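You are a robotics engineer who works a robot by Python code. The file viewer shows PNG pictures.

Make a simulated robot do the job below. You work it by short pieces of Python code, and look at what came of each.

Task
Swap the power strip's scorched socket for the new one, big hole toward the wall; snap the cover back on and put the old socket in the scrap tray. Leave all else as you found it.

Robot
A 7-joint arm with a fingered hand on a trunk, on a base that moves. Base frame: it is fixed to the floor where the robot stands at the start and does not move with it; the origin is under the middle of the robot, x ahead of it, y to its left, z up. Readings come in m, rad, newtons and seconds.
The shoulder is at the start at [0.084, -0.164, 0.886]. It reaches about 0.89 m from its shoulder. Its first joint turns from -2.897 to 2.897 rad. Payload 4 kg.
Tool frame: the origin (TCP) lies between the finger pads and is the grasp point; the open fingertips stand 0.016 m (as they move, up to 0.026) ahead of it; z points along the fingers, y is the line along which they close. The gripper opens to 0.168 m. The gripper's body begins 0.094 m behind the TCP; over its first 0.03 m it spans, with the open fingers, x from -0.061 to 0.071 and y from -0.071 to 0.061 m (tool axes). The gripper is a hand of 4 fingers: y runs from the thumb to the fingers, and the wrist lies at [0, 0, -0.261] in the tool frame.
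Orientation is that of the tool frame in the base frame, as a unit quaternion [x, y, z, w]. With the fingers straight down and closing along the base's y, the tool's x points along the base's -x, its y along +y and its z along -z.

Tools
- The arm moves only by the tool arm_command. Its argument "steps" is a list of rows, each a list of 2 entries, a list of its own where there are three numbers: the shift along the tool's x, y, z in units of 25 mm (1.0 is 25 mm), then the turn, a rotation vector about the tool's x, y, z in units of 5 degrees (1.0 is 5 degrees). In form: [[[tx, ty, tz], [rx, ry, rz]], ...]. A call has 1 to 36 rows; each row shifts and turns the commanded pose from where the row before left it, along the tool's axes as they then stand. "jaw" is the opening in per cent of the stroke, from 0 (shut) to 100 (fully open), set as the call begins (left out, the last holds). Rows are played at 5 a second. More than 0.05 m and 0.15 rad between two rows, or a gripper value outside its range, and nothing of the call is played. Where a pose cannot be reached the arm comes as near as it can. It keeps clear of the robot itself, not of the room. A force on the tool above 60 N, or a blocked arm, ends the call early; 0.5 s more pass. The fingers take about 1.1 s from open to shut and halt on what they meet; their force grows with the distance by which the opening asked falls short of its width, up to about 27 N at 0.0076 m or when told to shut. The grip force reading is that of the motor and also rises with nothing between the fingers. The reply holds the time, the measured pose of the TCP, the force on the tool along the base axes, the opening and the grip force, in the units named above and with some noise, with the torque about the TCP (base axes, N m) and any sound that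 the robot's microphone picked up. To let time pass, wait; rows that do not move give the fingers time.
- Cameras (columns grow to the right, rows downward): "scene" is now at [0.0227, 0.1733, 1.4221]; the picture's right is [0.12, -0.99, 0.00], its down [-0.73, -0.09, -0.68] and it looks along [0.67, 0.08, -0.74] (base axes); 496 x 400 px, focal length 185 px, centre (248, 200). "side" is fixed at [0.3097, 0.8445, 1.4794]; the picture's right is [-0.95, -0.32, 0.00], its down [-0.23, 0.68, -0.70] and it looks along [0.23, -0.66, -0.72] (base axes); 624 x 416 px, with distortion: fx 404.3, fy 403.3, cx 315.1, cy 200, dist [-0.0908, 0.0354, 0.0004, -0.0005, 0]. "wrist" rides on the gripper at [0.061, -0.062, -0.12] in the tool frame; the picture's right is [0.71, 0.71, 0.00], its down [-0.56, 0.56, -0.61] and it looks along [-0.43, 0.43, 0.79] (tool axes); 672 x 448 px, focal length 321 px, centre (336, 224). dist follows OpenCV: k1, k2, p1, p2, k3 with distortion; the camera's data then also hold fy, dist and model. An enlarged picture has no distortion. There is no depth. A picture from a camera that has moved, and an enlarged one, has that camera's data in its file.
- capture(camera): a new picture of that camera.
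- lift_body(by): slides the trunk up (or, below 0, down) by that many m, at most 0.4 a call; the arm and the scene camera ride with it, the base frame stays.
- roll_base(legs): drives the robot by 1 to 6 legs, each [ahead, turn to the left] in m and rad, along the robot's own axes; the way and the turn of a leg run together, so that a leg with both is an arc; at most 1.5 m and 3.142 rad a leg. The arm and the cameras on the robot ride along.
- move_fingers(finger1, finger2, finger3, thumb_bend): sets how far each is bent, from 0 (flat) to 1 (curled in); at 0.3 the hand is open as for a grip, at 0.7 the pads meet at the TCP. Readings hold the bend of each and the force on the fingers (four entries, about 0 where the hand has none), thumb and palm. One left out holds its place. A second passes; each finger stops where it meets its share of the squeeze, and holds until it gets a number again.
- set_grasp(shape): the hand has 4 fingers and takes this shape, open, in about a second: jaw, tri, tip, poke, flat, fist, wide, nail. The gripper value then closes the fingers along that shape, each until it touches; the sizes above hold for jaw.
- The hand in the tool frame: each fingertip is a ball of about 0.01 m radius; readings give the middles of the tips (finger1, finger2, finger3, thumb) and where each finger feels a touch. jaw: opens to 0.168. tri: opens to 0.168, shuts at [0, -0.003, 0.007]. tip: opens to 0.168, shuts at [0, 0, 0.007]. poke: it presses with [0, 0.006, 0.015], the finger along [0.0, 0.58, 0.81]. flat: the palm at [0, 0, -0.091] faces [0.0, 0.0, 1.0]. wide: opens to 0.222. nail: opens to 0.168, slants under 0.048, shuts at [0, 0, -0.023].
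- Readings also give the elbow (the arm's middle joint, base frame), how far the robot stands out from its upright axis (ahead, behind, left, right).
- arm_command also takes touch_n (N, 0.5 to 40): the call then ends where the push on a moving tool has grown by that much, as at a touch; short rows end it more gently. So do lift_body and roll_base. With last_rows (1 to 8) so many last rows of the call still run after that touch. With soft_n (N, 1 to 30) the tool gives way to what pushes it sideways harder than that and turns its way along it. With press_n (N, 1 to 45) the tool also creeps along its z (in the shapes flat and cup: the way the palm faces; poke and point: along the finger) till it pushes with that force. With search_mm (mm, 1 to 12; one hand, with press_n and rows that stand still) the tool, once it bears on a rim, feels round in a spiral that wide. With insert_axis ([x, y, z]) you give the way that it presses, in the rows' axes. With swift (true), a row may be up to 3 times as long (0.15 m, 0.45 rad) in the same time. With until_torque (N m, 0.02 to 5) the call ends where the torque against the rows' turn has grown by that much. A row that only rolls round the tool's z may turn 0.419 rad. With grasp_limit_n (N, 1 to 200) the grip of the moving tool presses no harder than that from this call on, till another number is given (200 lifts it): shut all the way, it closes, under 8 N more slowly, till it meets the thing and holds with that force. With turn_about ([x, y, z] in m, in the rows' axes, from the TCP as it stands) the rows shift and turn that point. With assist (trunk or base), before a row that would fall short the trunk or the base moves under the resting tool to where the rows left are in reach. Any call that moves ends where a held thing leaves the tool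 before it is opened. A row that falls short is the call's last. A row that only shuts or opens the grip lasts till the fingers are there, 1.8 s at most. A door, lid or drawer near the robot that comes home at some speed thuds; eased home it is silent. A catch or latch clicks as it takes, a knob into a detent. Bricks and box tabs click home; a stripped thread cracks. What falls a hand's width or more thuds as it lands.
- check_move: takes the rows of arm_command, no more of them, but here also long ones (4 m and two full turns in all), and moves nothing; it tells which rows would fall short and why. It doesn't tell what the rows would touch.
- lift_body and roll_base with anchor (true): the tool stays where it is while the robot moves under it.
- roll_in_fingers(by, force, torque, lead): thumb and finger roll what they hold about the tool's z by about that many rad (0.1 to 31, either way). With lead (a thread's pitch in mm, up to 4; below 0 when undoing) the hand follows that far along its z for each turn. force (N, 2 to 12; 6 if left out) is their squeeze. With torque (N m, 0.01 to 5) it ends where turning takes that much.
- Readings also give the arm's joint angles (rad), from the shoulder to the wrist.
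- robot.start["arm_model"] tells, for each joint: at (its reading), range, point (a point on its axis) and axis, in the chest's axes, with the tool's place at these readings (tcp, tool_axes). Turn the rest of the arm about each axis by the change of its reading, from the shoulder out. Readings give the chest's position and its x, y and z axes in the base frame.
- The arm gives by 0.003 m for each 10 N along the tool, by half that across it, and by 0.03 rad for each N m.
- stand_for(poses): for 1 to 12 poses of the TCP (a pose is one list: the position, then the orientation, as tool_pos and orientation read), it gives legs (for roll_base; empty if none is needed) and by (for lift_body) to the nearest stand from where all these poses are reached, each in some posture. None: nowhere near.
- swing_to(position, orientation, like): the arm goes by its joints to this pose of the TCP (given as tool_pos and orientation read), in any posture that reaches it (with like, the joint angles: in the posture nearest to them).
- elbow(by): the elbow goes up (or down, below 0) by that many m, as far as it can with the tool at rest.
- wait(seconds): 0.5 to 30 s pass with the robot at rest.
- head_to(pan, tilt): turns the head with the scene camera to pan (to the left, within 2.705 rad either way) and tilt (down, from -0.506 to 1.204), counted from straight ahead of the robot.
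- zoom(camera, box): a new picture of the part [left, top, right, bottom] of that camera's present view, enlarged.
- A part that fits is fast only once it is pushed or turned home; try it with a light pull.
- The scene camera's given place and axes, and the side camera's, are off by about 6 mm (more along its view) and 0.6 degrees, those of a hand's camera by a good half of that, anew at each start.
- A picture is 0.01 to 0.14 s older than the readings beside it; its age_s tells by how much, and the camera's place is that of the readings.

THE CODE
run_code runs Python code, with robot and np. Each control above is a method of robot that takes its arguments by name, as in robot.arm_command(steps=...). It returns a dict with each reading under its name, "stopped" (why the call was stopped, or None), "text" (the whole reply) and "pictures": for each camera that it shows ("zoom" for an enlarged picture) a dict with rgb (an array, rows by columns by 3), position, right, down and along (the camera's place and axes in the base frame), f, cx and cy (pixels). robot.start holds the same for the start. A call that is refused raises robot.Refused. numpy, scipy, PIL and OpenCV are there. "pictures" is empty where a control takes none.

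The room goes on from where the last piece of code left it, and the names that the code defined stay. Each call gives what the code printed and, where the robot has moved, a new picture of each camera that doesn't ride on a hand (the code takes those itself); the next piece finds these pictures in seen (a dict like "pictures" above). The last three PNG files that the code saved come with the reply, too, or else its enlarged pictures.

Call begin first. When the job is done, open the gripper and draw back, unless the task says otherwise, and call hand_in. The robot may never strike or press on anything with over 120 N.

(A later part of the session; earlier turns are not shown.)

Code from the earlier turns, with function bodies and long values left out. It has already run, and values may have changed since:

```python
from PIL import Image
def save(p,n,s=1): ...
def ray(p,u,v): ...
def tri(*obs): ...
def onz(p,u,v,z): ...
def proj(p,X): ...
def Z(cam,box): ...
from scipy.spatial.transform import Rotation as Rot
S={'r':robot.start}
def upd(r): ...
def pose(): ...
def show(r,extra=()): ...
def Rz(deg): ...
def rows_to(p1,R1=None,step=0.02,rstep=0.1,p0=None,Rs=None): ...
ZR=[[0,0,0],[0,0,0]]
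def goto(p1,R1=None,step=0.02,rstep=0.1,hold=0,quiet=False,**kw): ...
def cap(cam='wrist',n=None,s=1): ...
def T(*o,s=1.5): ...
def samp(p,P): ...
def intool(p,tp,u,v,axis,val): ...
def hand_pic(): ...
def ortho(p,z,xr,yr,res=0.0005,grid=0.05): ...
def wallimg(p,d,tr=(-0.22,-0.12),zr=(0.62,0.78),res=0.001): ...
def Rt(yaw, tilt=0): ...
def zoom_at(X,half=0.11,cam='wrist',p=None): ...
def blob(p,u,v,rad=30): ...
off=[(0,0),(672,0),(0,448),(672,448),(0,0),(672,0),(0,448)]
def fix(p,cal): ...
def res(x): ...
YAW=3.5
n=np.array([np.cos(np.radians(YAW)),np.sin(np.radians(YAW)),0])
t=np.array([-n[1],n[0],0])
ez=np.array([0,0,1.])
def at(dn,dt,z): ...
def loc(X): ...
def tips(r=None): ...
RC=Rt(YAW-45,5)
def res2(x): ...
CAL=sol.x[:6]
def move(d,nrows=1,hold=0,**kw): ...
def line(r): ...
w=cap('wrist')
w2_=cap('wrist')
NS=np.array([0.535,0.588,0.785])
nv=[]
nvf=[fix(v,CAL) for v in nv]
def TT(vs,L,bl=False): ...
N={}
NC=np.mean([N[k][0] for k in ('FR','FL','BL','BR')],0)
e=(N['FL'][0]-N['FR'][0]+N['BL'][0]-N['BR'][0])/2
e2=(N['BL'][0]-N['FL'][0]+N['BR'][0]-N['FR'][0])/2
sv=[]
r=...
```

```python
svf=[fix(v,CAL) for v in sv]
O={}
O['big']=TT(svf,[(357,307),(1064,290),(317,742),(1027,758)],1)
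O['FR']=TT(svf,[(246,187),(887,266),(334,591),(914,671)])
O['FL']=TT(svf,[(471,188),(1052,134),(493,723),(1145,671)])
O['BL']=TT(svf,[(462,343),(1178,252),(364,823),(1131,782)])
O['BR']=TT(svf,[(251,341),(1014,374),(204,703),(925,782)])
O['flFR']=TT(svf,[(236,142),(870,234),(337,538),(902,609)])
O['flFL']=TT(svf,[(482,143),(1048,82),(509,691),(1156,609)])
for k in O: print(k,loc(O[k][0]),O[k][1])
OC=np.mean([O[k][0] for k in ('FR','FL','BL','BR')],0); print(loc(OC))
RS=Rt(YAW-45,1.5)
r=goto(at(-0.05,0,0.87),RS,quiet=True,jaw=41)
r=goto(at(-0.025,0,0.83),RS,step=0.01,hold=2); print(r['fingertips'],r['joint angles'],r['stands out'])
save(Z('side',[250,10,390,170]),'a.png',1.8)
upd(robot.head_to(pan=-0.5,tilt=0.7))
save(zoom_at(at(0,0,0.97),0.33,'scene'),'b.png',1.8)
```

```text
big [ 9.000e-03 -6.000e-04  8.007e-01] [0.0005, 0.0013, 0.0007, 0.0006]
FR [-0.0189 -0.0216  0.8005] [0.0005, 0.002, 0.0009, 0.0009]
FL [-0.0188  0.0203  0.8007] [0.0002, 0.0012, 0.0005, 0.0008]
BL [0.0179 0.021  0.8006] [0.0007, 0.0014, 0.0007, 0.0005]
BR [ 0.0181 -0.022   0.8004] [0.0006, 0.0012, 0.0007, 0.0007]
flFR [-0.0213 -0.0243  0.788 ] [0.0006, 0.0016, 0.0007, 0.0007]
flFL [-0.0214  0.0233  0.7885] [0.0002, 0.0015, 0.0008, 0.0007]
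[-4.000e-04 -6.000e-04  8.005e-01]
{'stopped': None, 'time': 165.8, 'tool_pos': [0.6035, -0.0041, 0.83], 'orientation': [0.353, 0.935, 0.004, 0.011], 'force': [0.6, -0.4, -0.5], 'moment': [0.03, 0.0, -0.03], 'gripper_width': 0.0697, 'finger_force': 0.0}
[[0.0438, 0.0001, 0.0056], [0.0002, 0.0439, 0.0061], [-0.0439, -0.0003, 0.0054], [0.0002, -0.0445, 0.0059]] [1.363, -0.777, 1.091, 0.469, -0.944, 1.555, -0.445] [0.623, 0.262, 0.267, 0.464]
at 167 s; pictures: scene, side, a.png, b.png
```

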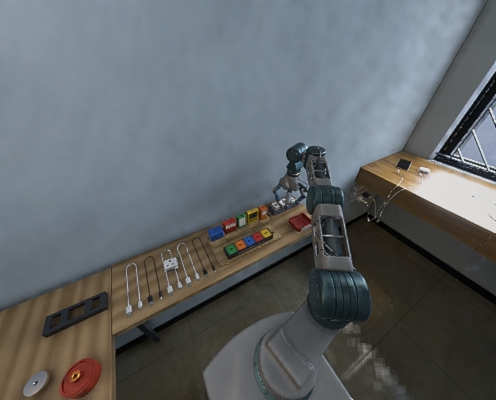

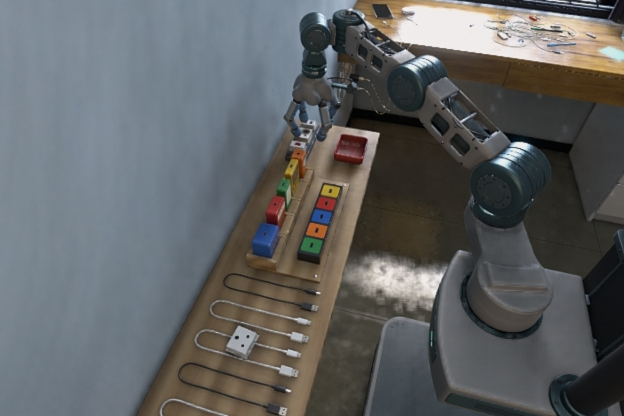

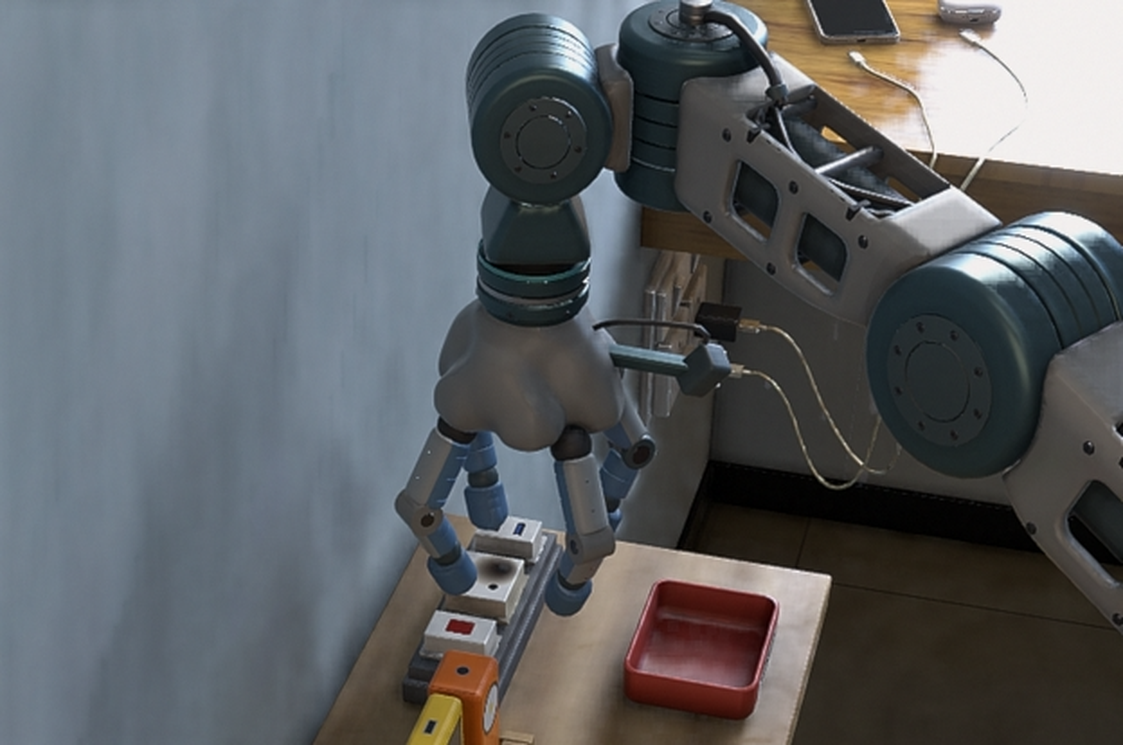

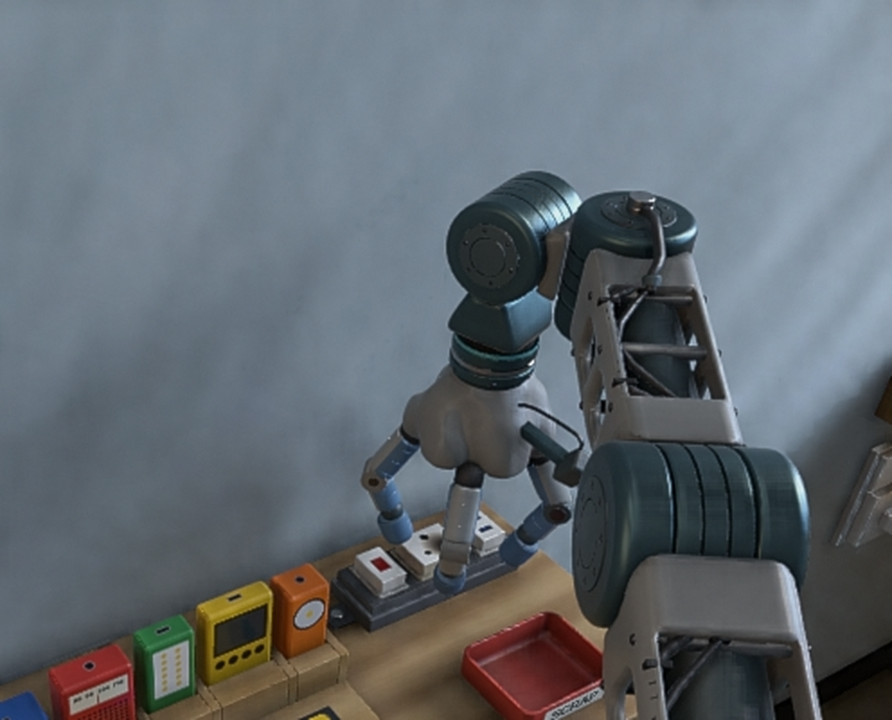

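```python
RS=Rt(YAW-45,1.0)
r=goto(at(-0.008,0,0.828),RS,step=0.005,hold=1,quiet=True)
r=goto(at(0.0,-0.0003,0.826),RS,step=0.001,hold=2,touch_n=2.5,quiet=True); line(r)
if not r['stopped']:
    r=goto(at(0.0,-0.0003,0.8035),RS,step=0.0015,hold=2,touch_n=2.5,quiet=True); line(r)
print([loc(x) for x in tips()])
w=cap('wrist','a.png',1.5); w['tool']=pose()
save(Z('side',[270,90,350,165]),'b.png',1.5)
```

```text
[ 0.0012 -0.      0.8259] F(n,t,z) [ 0.1 -0.1  0. ] M [0.0, 0.03, -0.01] w 0.0697 [0.1, 0.0, 0.0, 0.1, 0.1, 0.0] None []
[-1.400e-03  5.000e-04  8.032e-01] F(n,t,z) [-0.1 -0.7 -0. ] M [0.01, 0.02, -0.02] w 0.0697 [0.0, 0.0, 0.0, 0.1, 0.0, 0.1] None []
[array([-0.0321,  0.0317,  0.7973]), array([0.0297, 0.0316, 0.7975]), array([ 0.0294, -0.0308,  0.7981]), array([-0.033 , -0.0306,  0.7969])]
at 174 s; pictures: scene, side, a.png, b.png
```

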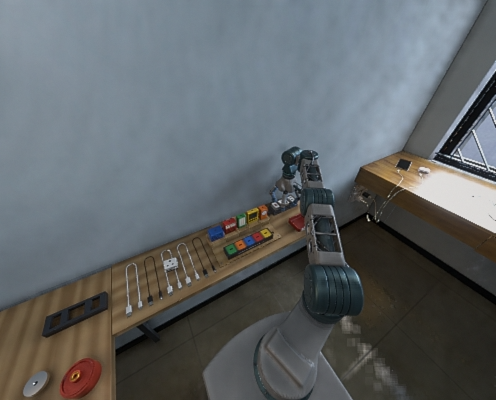

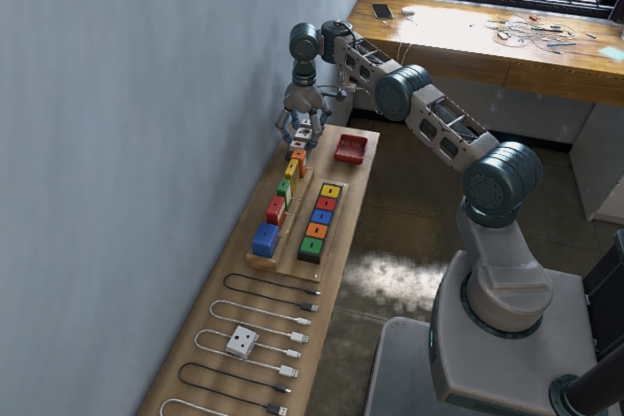

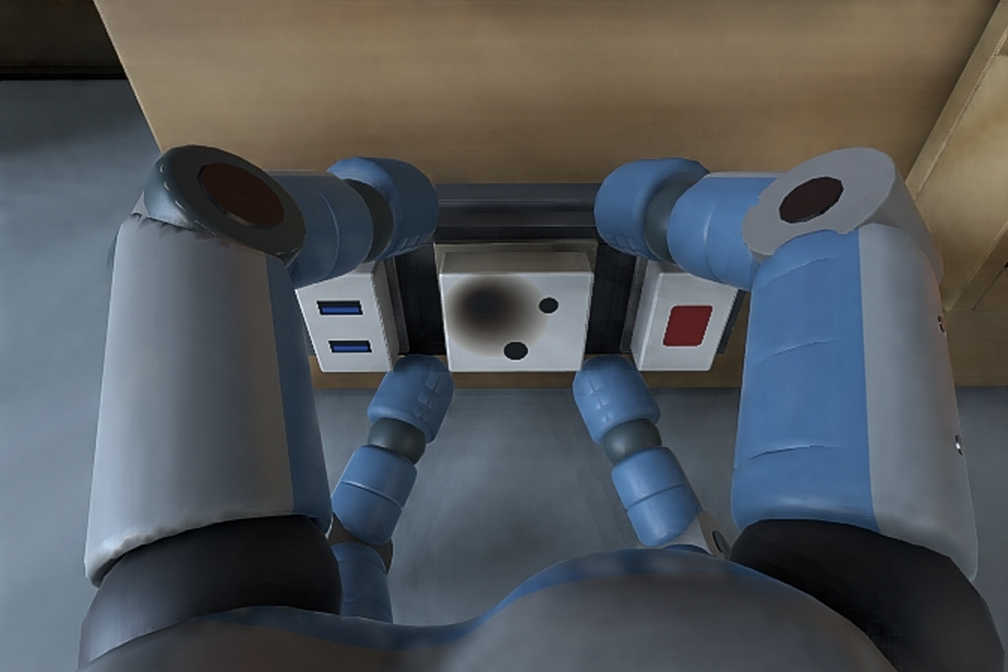

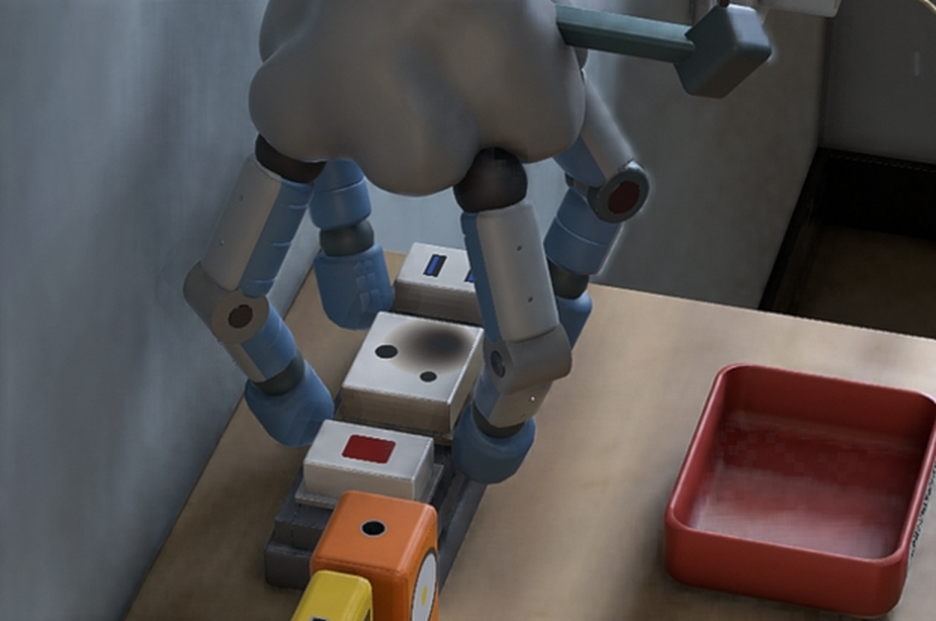

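```python
r=move(0.0015*n-0.0005*t-0.001*ez,2,2); line(r)
r=upd(robot.arm_command(steps=[ZR]*6,jaw=0,grasp_limit_n=14)); line(r); print(r['fingertips'],r.get('touch'))
print([loc(x) for x in tips()])
def mpose(k=4):
    ps=[];qs=[]
    for i in range(k):
        rr=upd(robot.wait(seconds=0.5)); ps.append(rr['tool_pos']); qs.append(rr['orientation'])
    return np.mean(ps,0),Rot.from_quat(qs).mean()
G_old=mpose(); print(loc(G_old[0]),np.degrees((G_old[1]*RS.inv()).as_rotvec()))
w=cap('wrist','a.png',1.5); w['tool']=pose(); w_old=w
BOXS=[270,150,420,265]
z_old=Z('wrist',BOXS); z_old['tool']=pose(); save(z_old,'b.png',1.5)
```

```text
[ 8.000e-04 -8.000e-04  8.018e-01] F(n,t,z) [ 0.3  0.3 -0. ] M [0.0, 0.03, 0.0] w 0.0697 [0.0, 0.0, 0.0, 0.0, 0.1, 0.0] None []
[ 5.000e-04 -1.100e-03  8.019e-01] F(n,t,z) [ 0.  -0.3  0.4] M [0.02, -0.03, -0.01] w 0.0608 [14.0, 13.9, 13.6, 0.0, 13.7, 0.0] None []
[[0.0395, 0.0003, 0.0071], [0.0006, 0.0404, 0.0072], [-0.0417, -0.0004, 0.0069], [0.0003, -0.039, 0.006]] [[0.0412, 0.0048, 0.0172], [0.0051, 0.0417, 0.0172], [-0.0423, -0.0056, 0.0172], [-0.0046, -0.0403, 0.0168]]
[array([-0.027 ,  0.0272,  0.7944]), array([0.0289, 0.0278, 0.7952]), array([ 0.0297, -0.0309,  0.7954]), array([-0.0273, -0.0283,  0.7954])]
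[ 5.000e-04 -1.100e-03  8.019e-01] [ 0.0854503   0.08535454 -0.22853389]
at 180 s; pictures: scene, side, a.png, b.png
```

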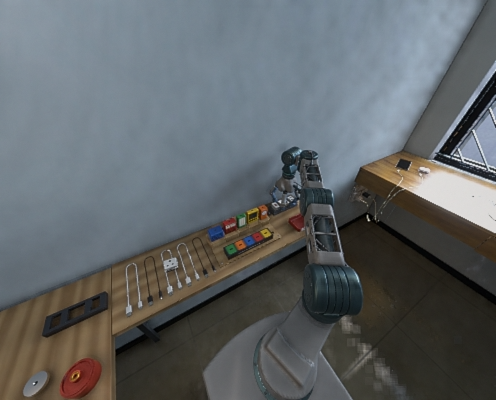

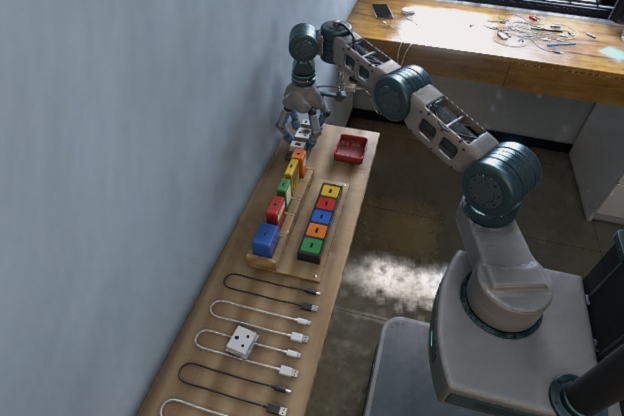

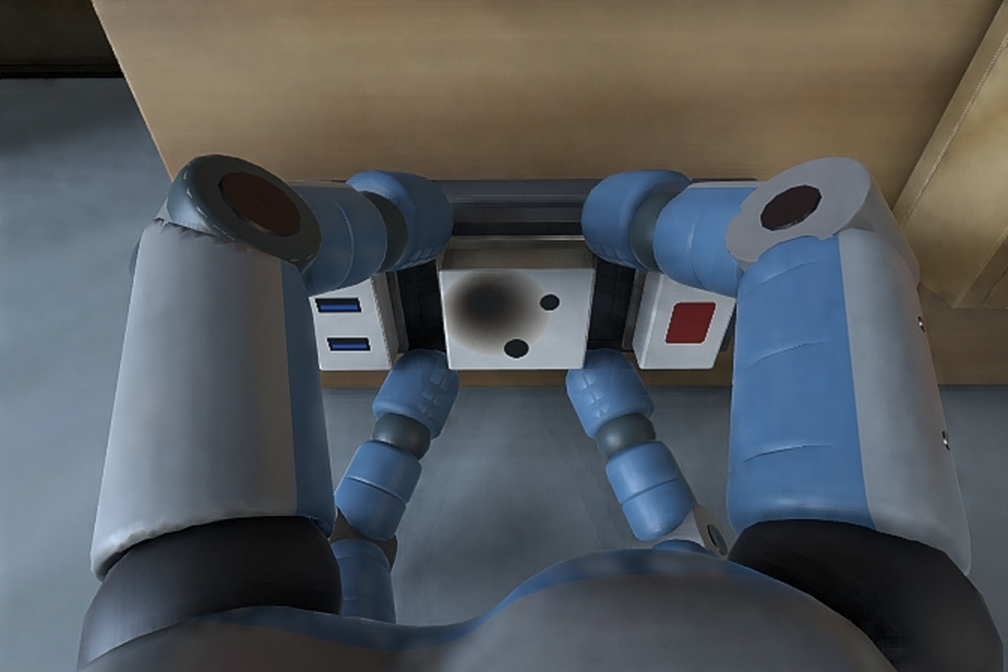

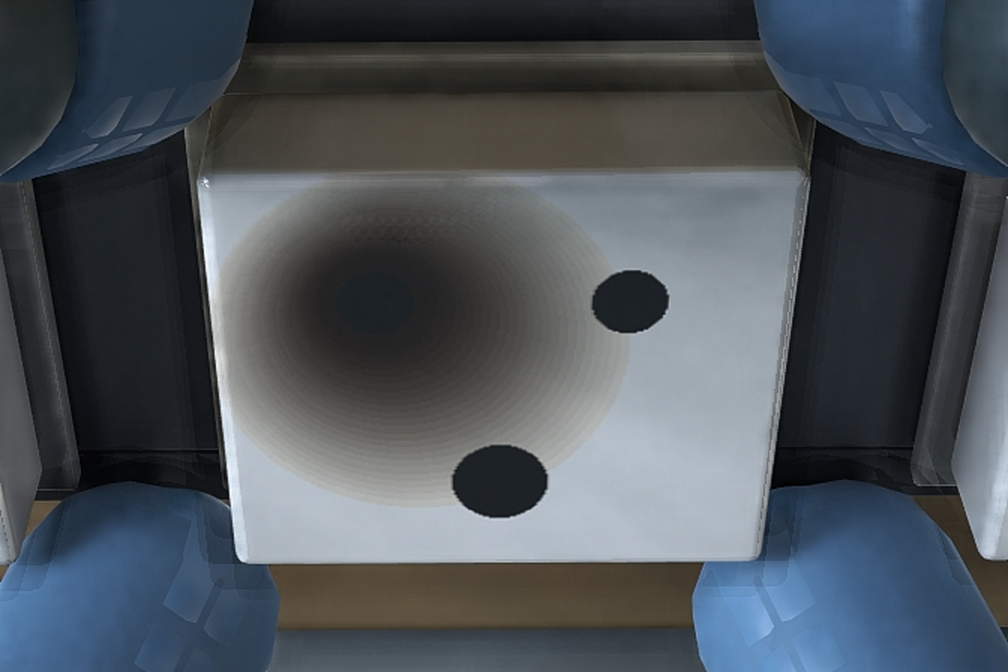

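```python
r=upd(robot.arm_command(steps=[ZR]*3,jaw=41)); line(r)
r=move(0.0005*n+0.003*ez,2,2); line(r)
r=upd(robot.arm_command(steps=[ZR]*6,jaw=0,grasp_limit_n=12)); line(r); print(r['fingertips'],r.get('touch'))
print([loc(x) for x in tips()])
def touches(r=None):
    r=r or S['r']; R=Rot.from_quat(r['orientation'])
    return [None if (q is None or len(q)==0) else loc(np.array(r['tool_pos'])+R.apply(q)).tolist() for q in r.get('touch',[])]
print(touches())
w=cap('wrist','a.png',1.5); w['tool']=pose(); w_old=w
z_old=Z('wrist',BOXS); z_old['tool']=pose(); save(z_old,'b.png',1.5)
save(Z('side',[275,105,340,160]),'c.png',1.5)
```

```text
[ 8.000e-04 -1.100e-03  8.017e-01] F(n,t,z) [ 0.1 -0.2  0.3] M [0.0, -0.03, 0.02] w 0.0685 [0.1, 0.0, 0.0, 0.0, 0.0, 0.0] None []
[6.000e-04 1.000e-04 8.067e-01] F(n,t,z) [-0.1  0.1  0.3] M [-0.02, 0.02, -0.02] w 0.0682 [0.1, 0.1, 0.0, 0.1, 0.0, 0.0] None []
[ 5.00e-04 -3.00e-04  8.04e-01] F(n,t,z) [-0.5 -0.3 -0. ] M [0.02, 0.0, -0.01] w 0.0543 [10.2, 10.5, 10.2, 0.0, 10.9, 0.0] None []
[[0.0346, -0.0003, 0.0056], [-0.0002, 0.0362, 0.0059], [-0.035, 0.0, 0.0059], [-0.0001, -0.0335, 0.0055]] [[0.0286, 0.0038, 0.0061], [0.0032, 0.0304, 0.0059], [-0.029, -0.0009, 0.0065], [-0.0028, -0.028, 0.0052]]
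[array([-0.024 ,  0.0241,  0.7981]), array([0.0265, 0.025 , 0.7985]), array([ 0.0252, -0.0251,  0.7984]), array([-0.0232, -0.0239,  0.7981])]
[[-0.0168, 0.0228, 0.7977], [0.0199, 0.0234, 0.7984], [0.0203, -0.0215, 0.7977], [-0.0174, -0.0219, 0.7985]]
at 184 s; pictures: scene, side, a.png, b.png, c.png
```

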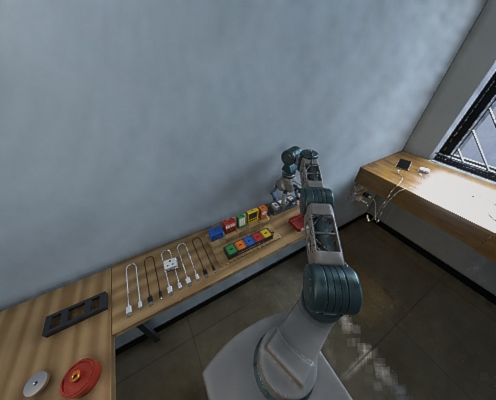

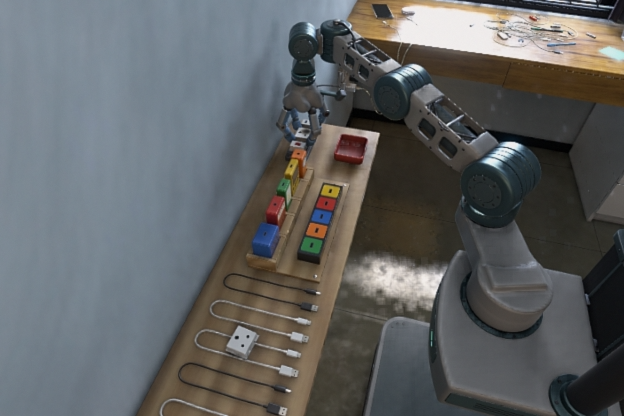

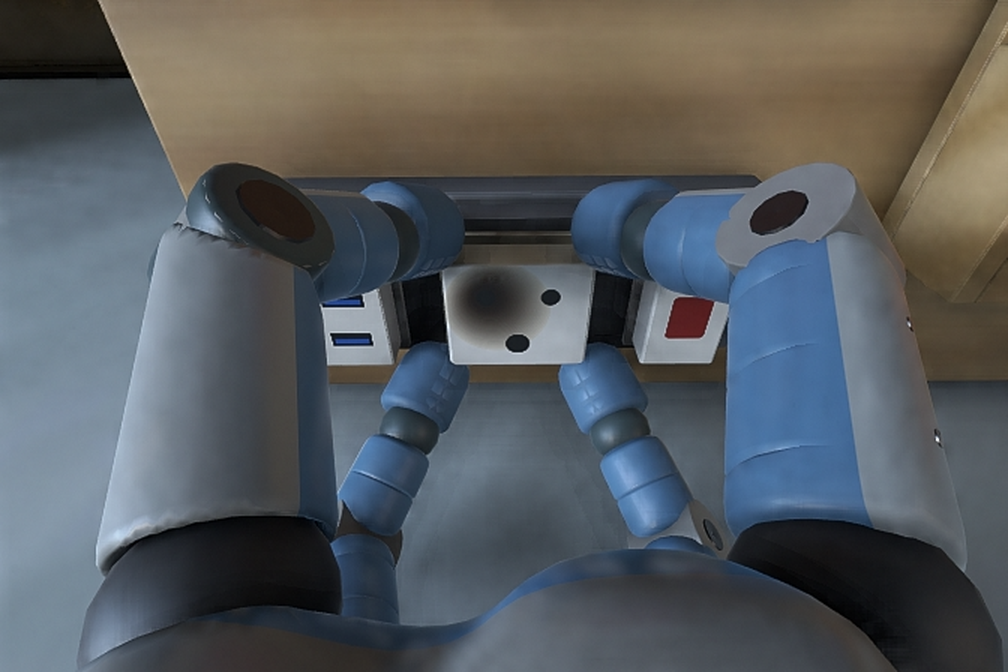

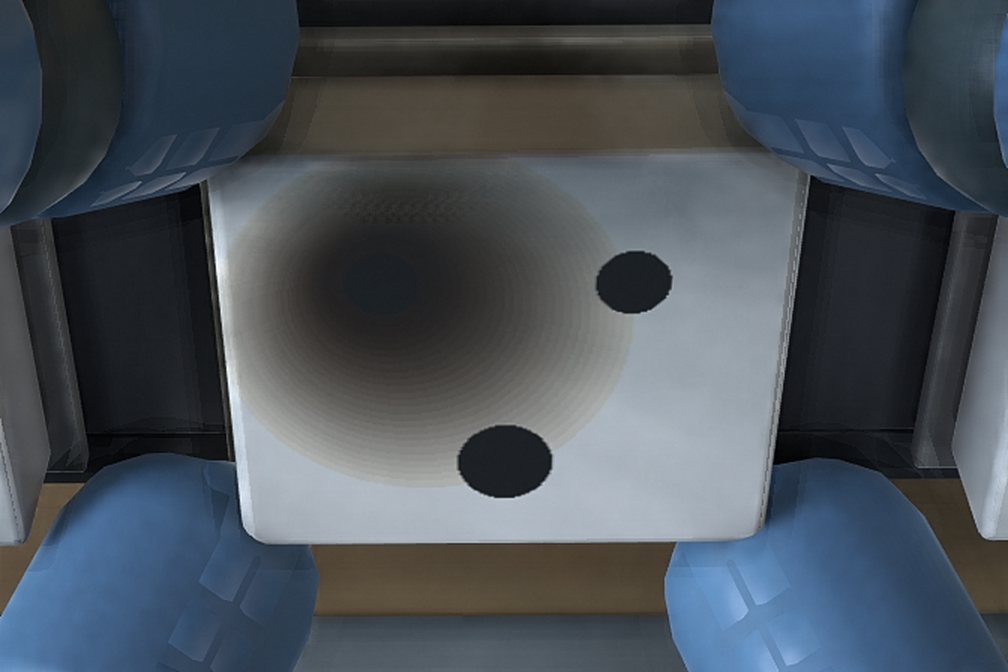

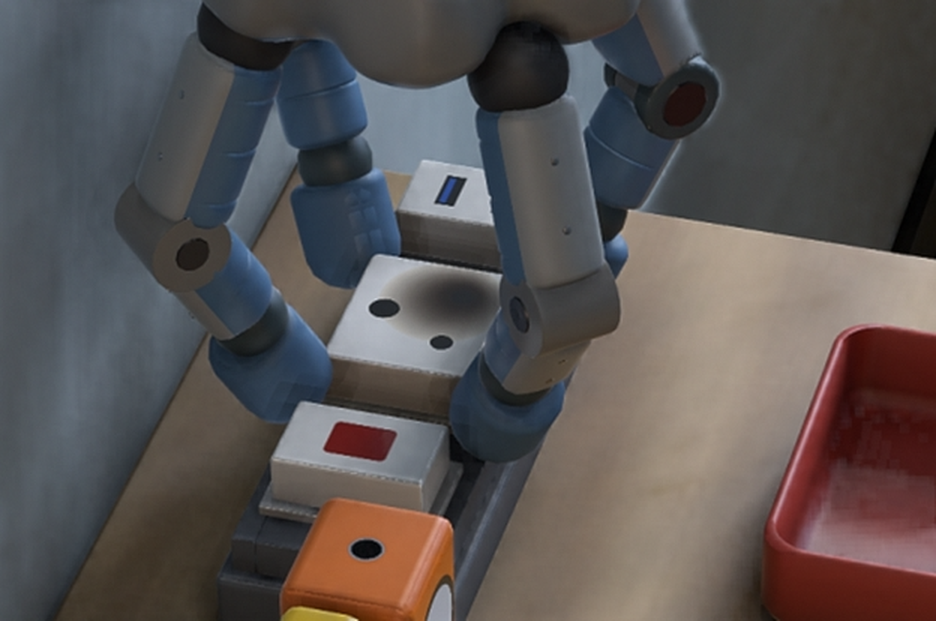

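```python
G_old=mpose(); print(loc(G_old[0]),np.degrees((G_old[1]*RS.inv()).as_rotvec()))
for i in range(4):
    r=move([0,0,0.0015],2,2); line(r)
    if r['stopped'] or abs(r['force'][2])>25: break
z=Z('wrist',BOXS); save(z,'b.png',1.5)
print(r['fingertips'],r.get('touch'))
```

```text
[ 5.00e-04 -3.00e-04  8.04e-01] [ 0.12693251  0.19289791 -0.33520583]
[ 2.000e-04 -6.000e-04  8.064e-01] F(n,t,z) [-0.8  0.  -0.2] M [-0.02, -0.01, -0.02] w 0.0544 [10.3, 10.6, 10.6, 0.0, 11.4, 0.0] None ['heard: pop']
[1.000e-03 2.000e-04 8.069e-01] F(n,t,z) [-0.1  0.2 -0.3] M [0.02, -0.03, 0.01] w 0.0543 [10.5, 10.7, 10.7, 0.0, 10.9, 0.0] None []
[ 5.000e-04 -4.000e-04  8.084e-01] F(n,t,z) [-0.2  0.  -0.3] M [-0.01, 0.03, 0.0] w 0.0544 [10.6, 10.6, 10.7, 0.0, 10.0, 0.0] None []
[-3.000e-04 -1.200e-03  8.102e-01] F(n,t,z) [ 0.2  0.4 -0.4] M [0.0, 0.01, -0.02] w 0.0544 [10.6, 10.5, 10.7, 0.1, 10.0, 0.0] None []
[[0.0346, -0.0003, 0.0056], [-0.0002, 0.0362, 0.0059], [-0.035, 0.0, 0.0059], [-0.0001, -0.0335, 0.0055]] [[0.0292, 0.003, 0.0057], [0.003, 0.0293, 0.0067], [-0.0289, -0.0013, 0.0062], [-0.0016, -0.0284, 0.0064]]
at 190 s; pictures: scene, side, b.png
```

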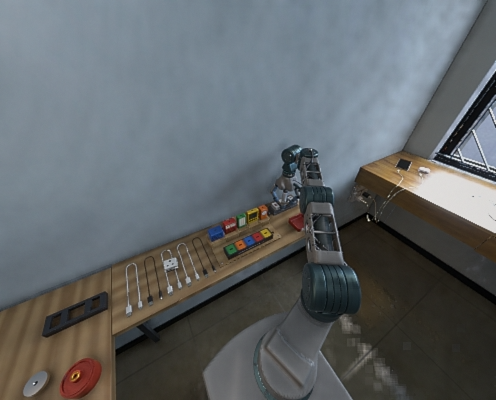

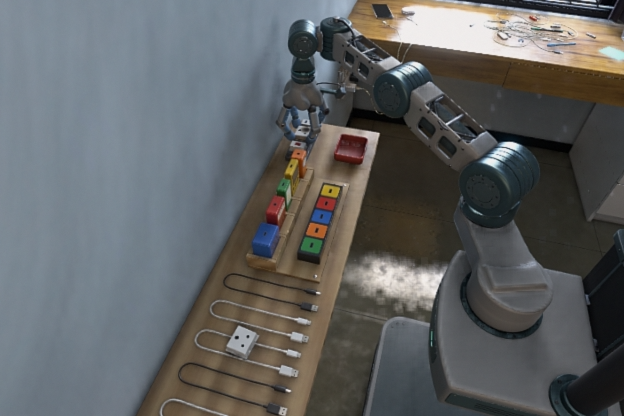

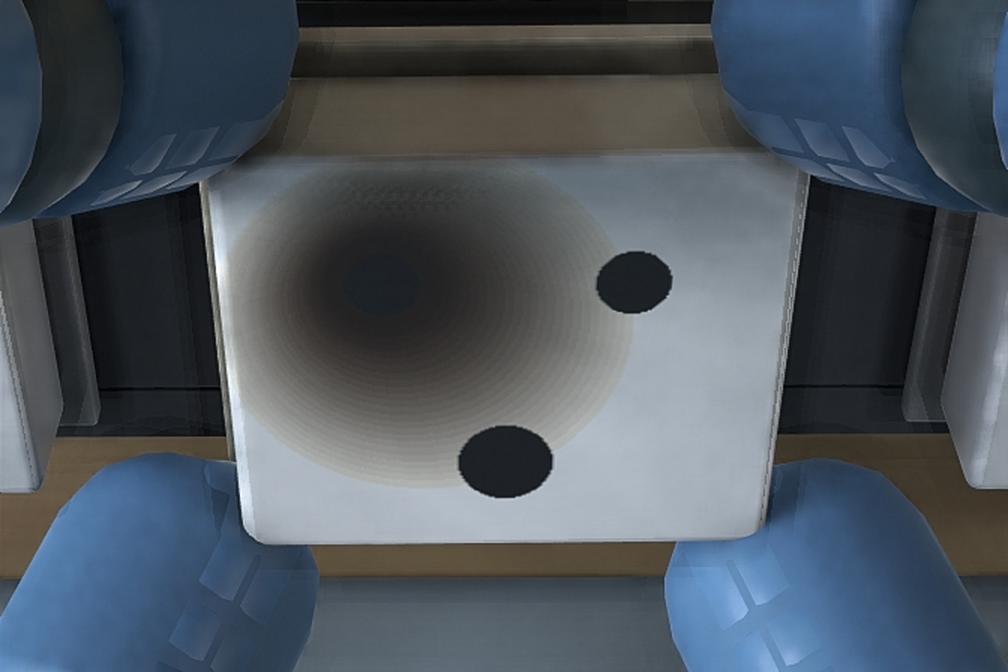

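```python
r=move([0,0,0.02],10,0); line(r)
r=goto(at(-0.03,0,0.86),RS,step=0.01,quiet=True)
r=goto([0.47,-0.0125,0.88],RS,step=0.015,hold=2,quiet=True); line(r)
w=cap('wrist','a.png',1.5); w['tool']=pose(); wt=fix(w,CAL)
save(Z('side',[275,105,385,180]),'c.png',1.5)
ortho(wt,0.786,(0.42,0.58),(-0.10,0.08),res=0.00025,grid=0.02).save('b.png')
```

```text
[8.00e-04 0.00e+00 8.31e-01] F(n,t,z) [ 0.4 -0.4  0.3] M [-0.03, -0.01, 0.01] w 0.0542 [10.9, 10.6, 11.1, 0.0, 10.0, 0.0] None []
[-1.589e-01 -1.000e-04  8.780e-01] F(n,t,z) [-0.2  0.1 -0.4] M [0.01, 0.0, -0.01] w 0.0544 [11.9, 11.9, 11.4, 0.0, 9.9, 0.0] None []
at 196 s; pictures: scene, side, a.png, c.png, b.png
```

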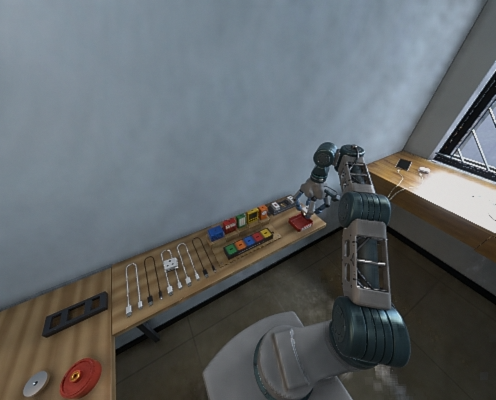

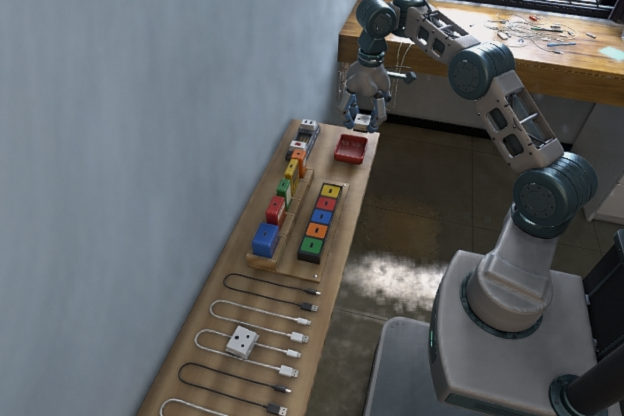

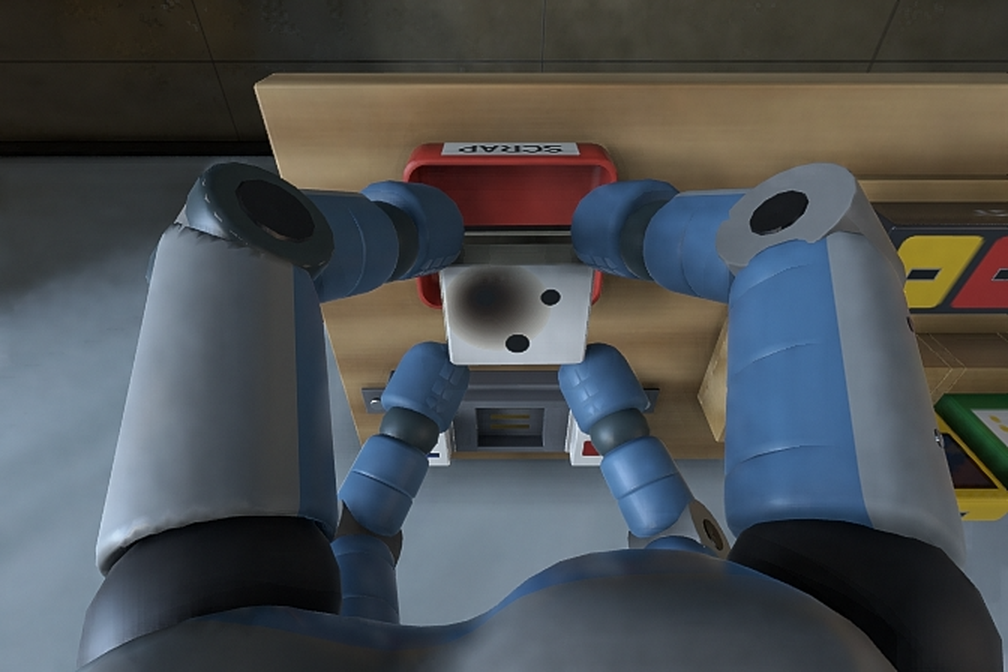

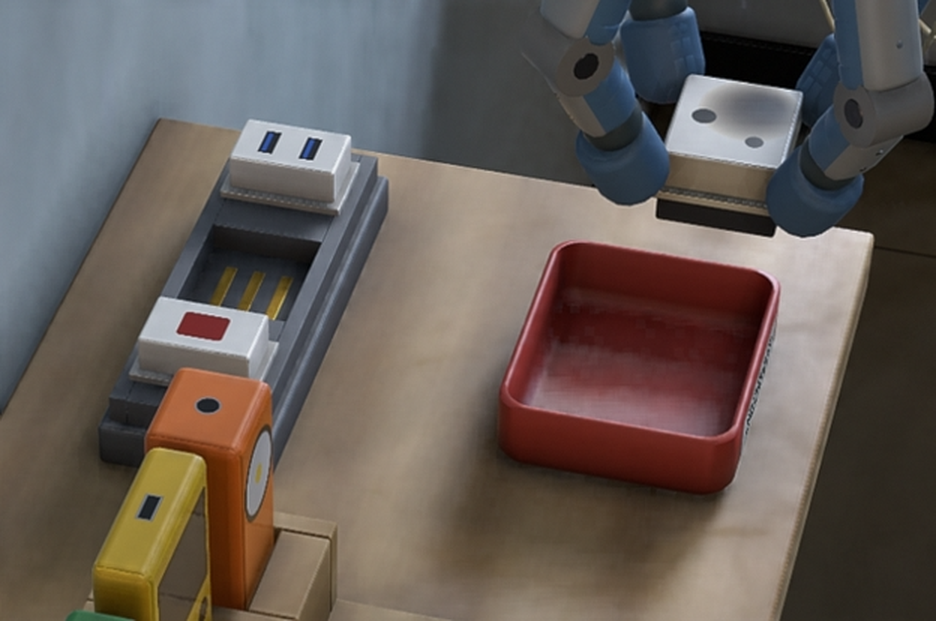

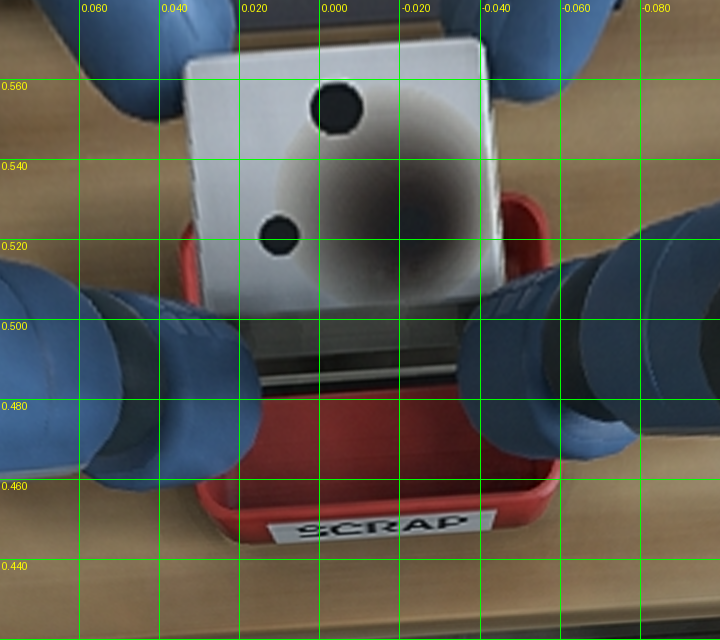

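```python
r=goto([0.491,-0.012,0.83],RS,step=0.01,hold=1,quiet=True)
r=goto([0.491,-0.012,0.80],RS,step=0.003,touch_n=2.5,quiet=True); line(r)
if not r['stopped']:
    r=goto([0.491,-0.012,0.78],RS,step=0.0008,touch_n=2,quiet=True); line(r)
print(touches())
save(Z('side',[315,105,390,175]),'c.png',1.5)
```

```text
[-0.1382 -0.0028  0.8008] F(n,t,z) [0.3 0.2 0.5] M [-0.03, -0.01, 0.01] w 0.0544 [11.9, 11.9, 11.2, 0.1, 9.9, 0.1] None []
[-0.137  -0.0031  0.7924] F(n,t,z) [-0.1  0.1  1.2] M [-0.01, -0.03, -0.01] w 0.0544 [12.4, 12.3, 11.4, 0.0, 9.8, 0.0] stopped in row 13: the force on the tool changed by as much as was asked; the commanded pose now lies on the row's line, as far along as the tool got []
[[-0.1552, 0.0195, 0.7862], [-0.118, 0.0207, 0.7872], [-0.1172, -0.0249, 0.7873], [-0.1543, -0.025, 0.7861]]
at 203 s; pictures: scene, side, c.png
```

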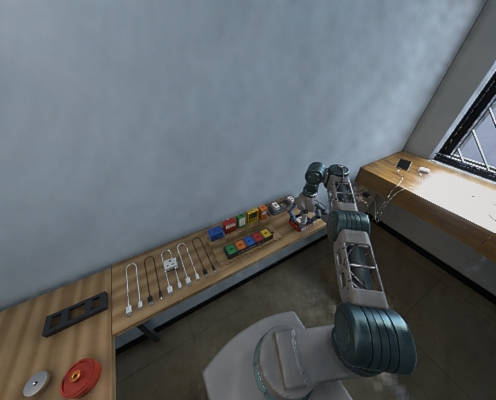

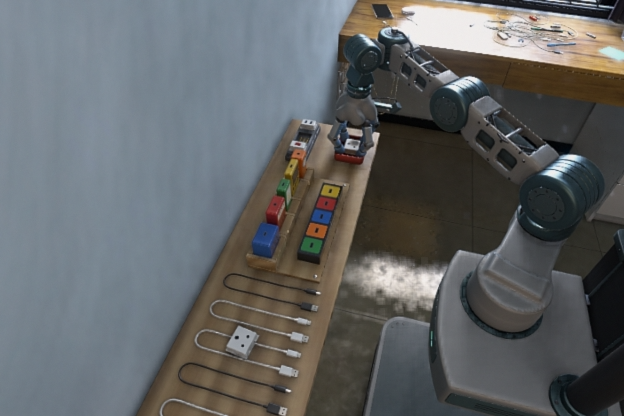

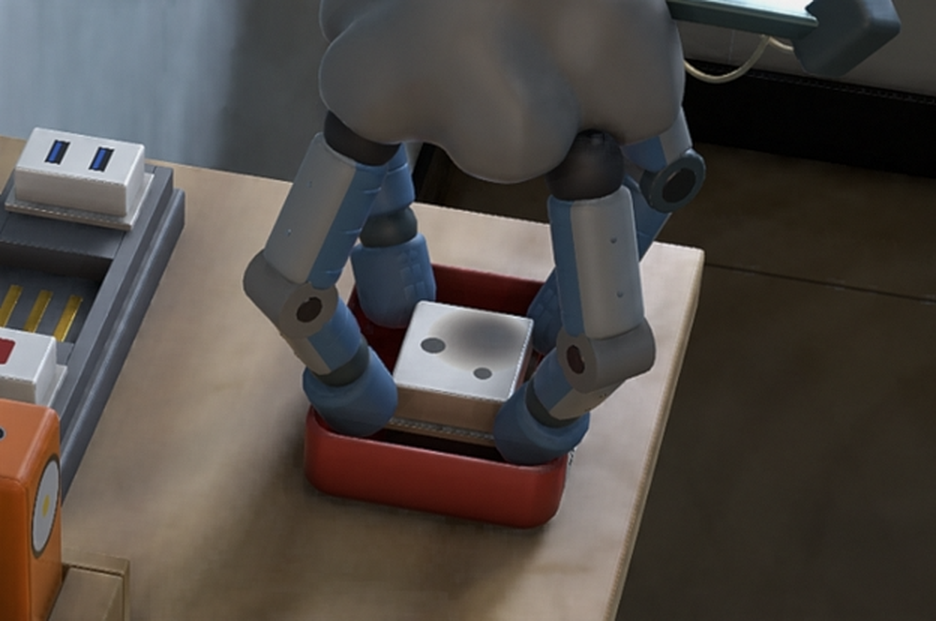

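```python
r=upd(robot.arm_command(steps=[ZR]*4,jaw=37)); line(r); print(r['fingertips'])
r=move([0,0,0.008],4,0); line(r)
r=move([0,0,0.05],8,0); line(r)
r=goto(at(-0.06,0,0.88),RS,step=0.015,hold=3,quiet=True,jaw=60)
zp=zoom_at(at(0,0,0.785),0.06); zp['tool']=pose(); save(zp,'a.png',1.5)
zpf=fix(zp,CAL)
save(Z('side',[275,105,385,180]),'c.png',1.5)
```

```text
[-0.137  -0.0032  0.7924] F(n,t,z) [ 0.3 -0.2  0.8] M [0.05, 0.03, -0.01] w 0.0615 [2.7, 2.8, 0.8, 0.0, 1.4, 0.0] None []
[[0.0377, 0.0005, 0.004], [0.0002, 0.0389, 0.0056], [-0.0375, 0.0001, 0.0055], [-0.0007, -0.0376, 0.006]]
[-0.1372 -0.0017  0.799 ] F(n,t,z) [-0.1 -0.7 -0.7] M [-0.03, 0.0, -0.01] w 0.062 [3.0, 3.1, 1.0, 0.1, 1.1, 0.1] None []
[-0.1385 -0.002   0.8489] F(n,t,z) [-0.1 -0.2 -0.5] M [0.0, -0.01, 0.01] w 0.061 [5.2, 5.2, 1.1, 0.1, 1.2, 0.0] None []
at 211 s; pictures: scene, side, a.png, c.png
```

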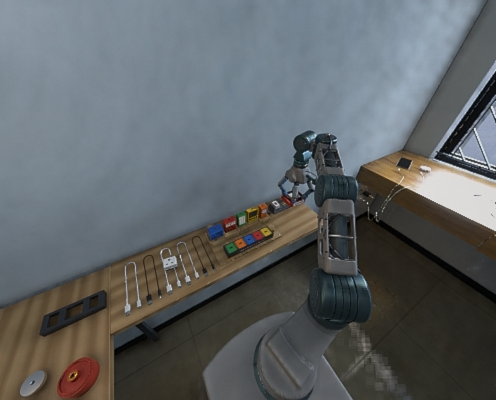

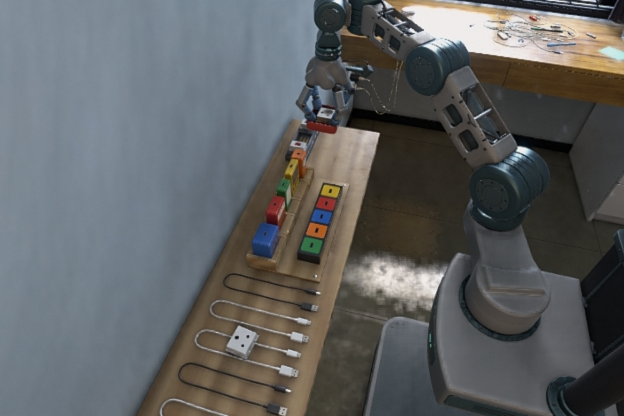

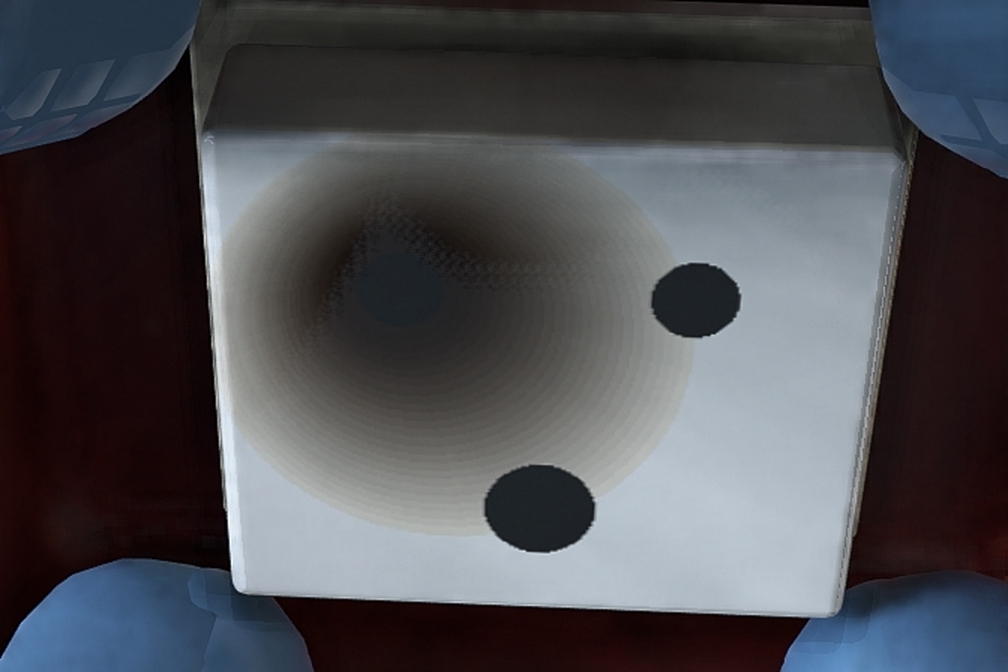

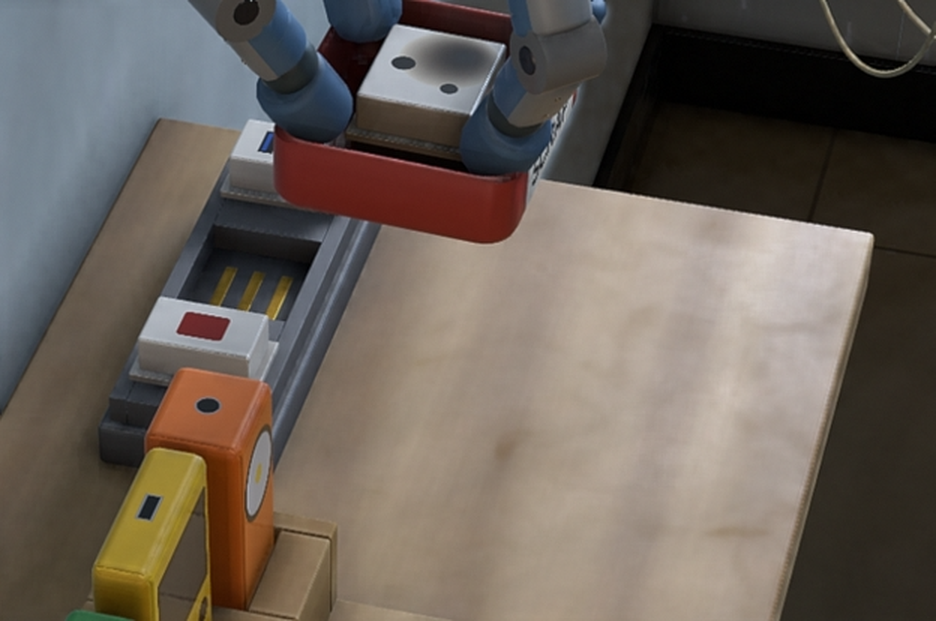

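```python
r=S['r']; line(r); print(r['fingertips'],r.get('touch'))
r=goto([0.491,-0.012,0.86],RS,step=0.005,quiet=True); line(r)
r=goto([0.491,-0.012,0.815],RS,step=0.004,hold=1,quiet=True); line(r)
w=cap('wrist','a.png',1.5)
save(Z('side',[315,100,390,175]),'c.png',1.5)
print(r['fingertips'],r.get('touch'))
```

```text
[-0.06   -0.0009  0.8805] F(n,t,z) [-0.  -0.2 -0.6] M [-0.01, 0.01, 0.01] w 0.073 [48.6, 51.3, 54.1, 0.1, 56.7, 0.0] None []
[[0.0398, -0.0007, 0.003], [0.0002, 0.0378, 0.0034], [-0.0376, 0.0005, 0.0031], [-0.0007, -0.044, 0.0041]] [[0.0479, -0.0053, 0.0083], [-0.0049, 0.0461, 0.0069], [-0.0435, 0.0046, 0.008], [0.0052, -0.0492, 0.0081]]
[-0.1374 -0.0023  0.8588] F(n,t,z) [ 0.4  0.3 -1. ] M [0.02, 0.02, 0.01] w 0.0731 [50.1, 52.8, 55.5, 0.0, 58.0, 0.0] None []
[-1.371e-01 -7.000e-04  8.153e-01] F(n,t,z) [ 0.5  0.1 -1.2] M [0.03, -0.03, -0.03] w 0.0731 [51.5, 53.8, 57.1, 0.0, 59.2, 0.1] None []
[[0.0398, -0.0007, 0.003], [0.0002, 0.0378, 0.0034], [-0.0376, 0.0005, 0.0031], [-0.0007, -0.044, 0.0041]] [[0.0479, -0.0053, 0.0073], [-0.0055, 0.0459, 0.0077], [-0.0439, 0.0052, 0.0082], [0.0048, -0.0508, 0.0087]]
at 221 s; pictures: scene, side, a.png, c.png
```

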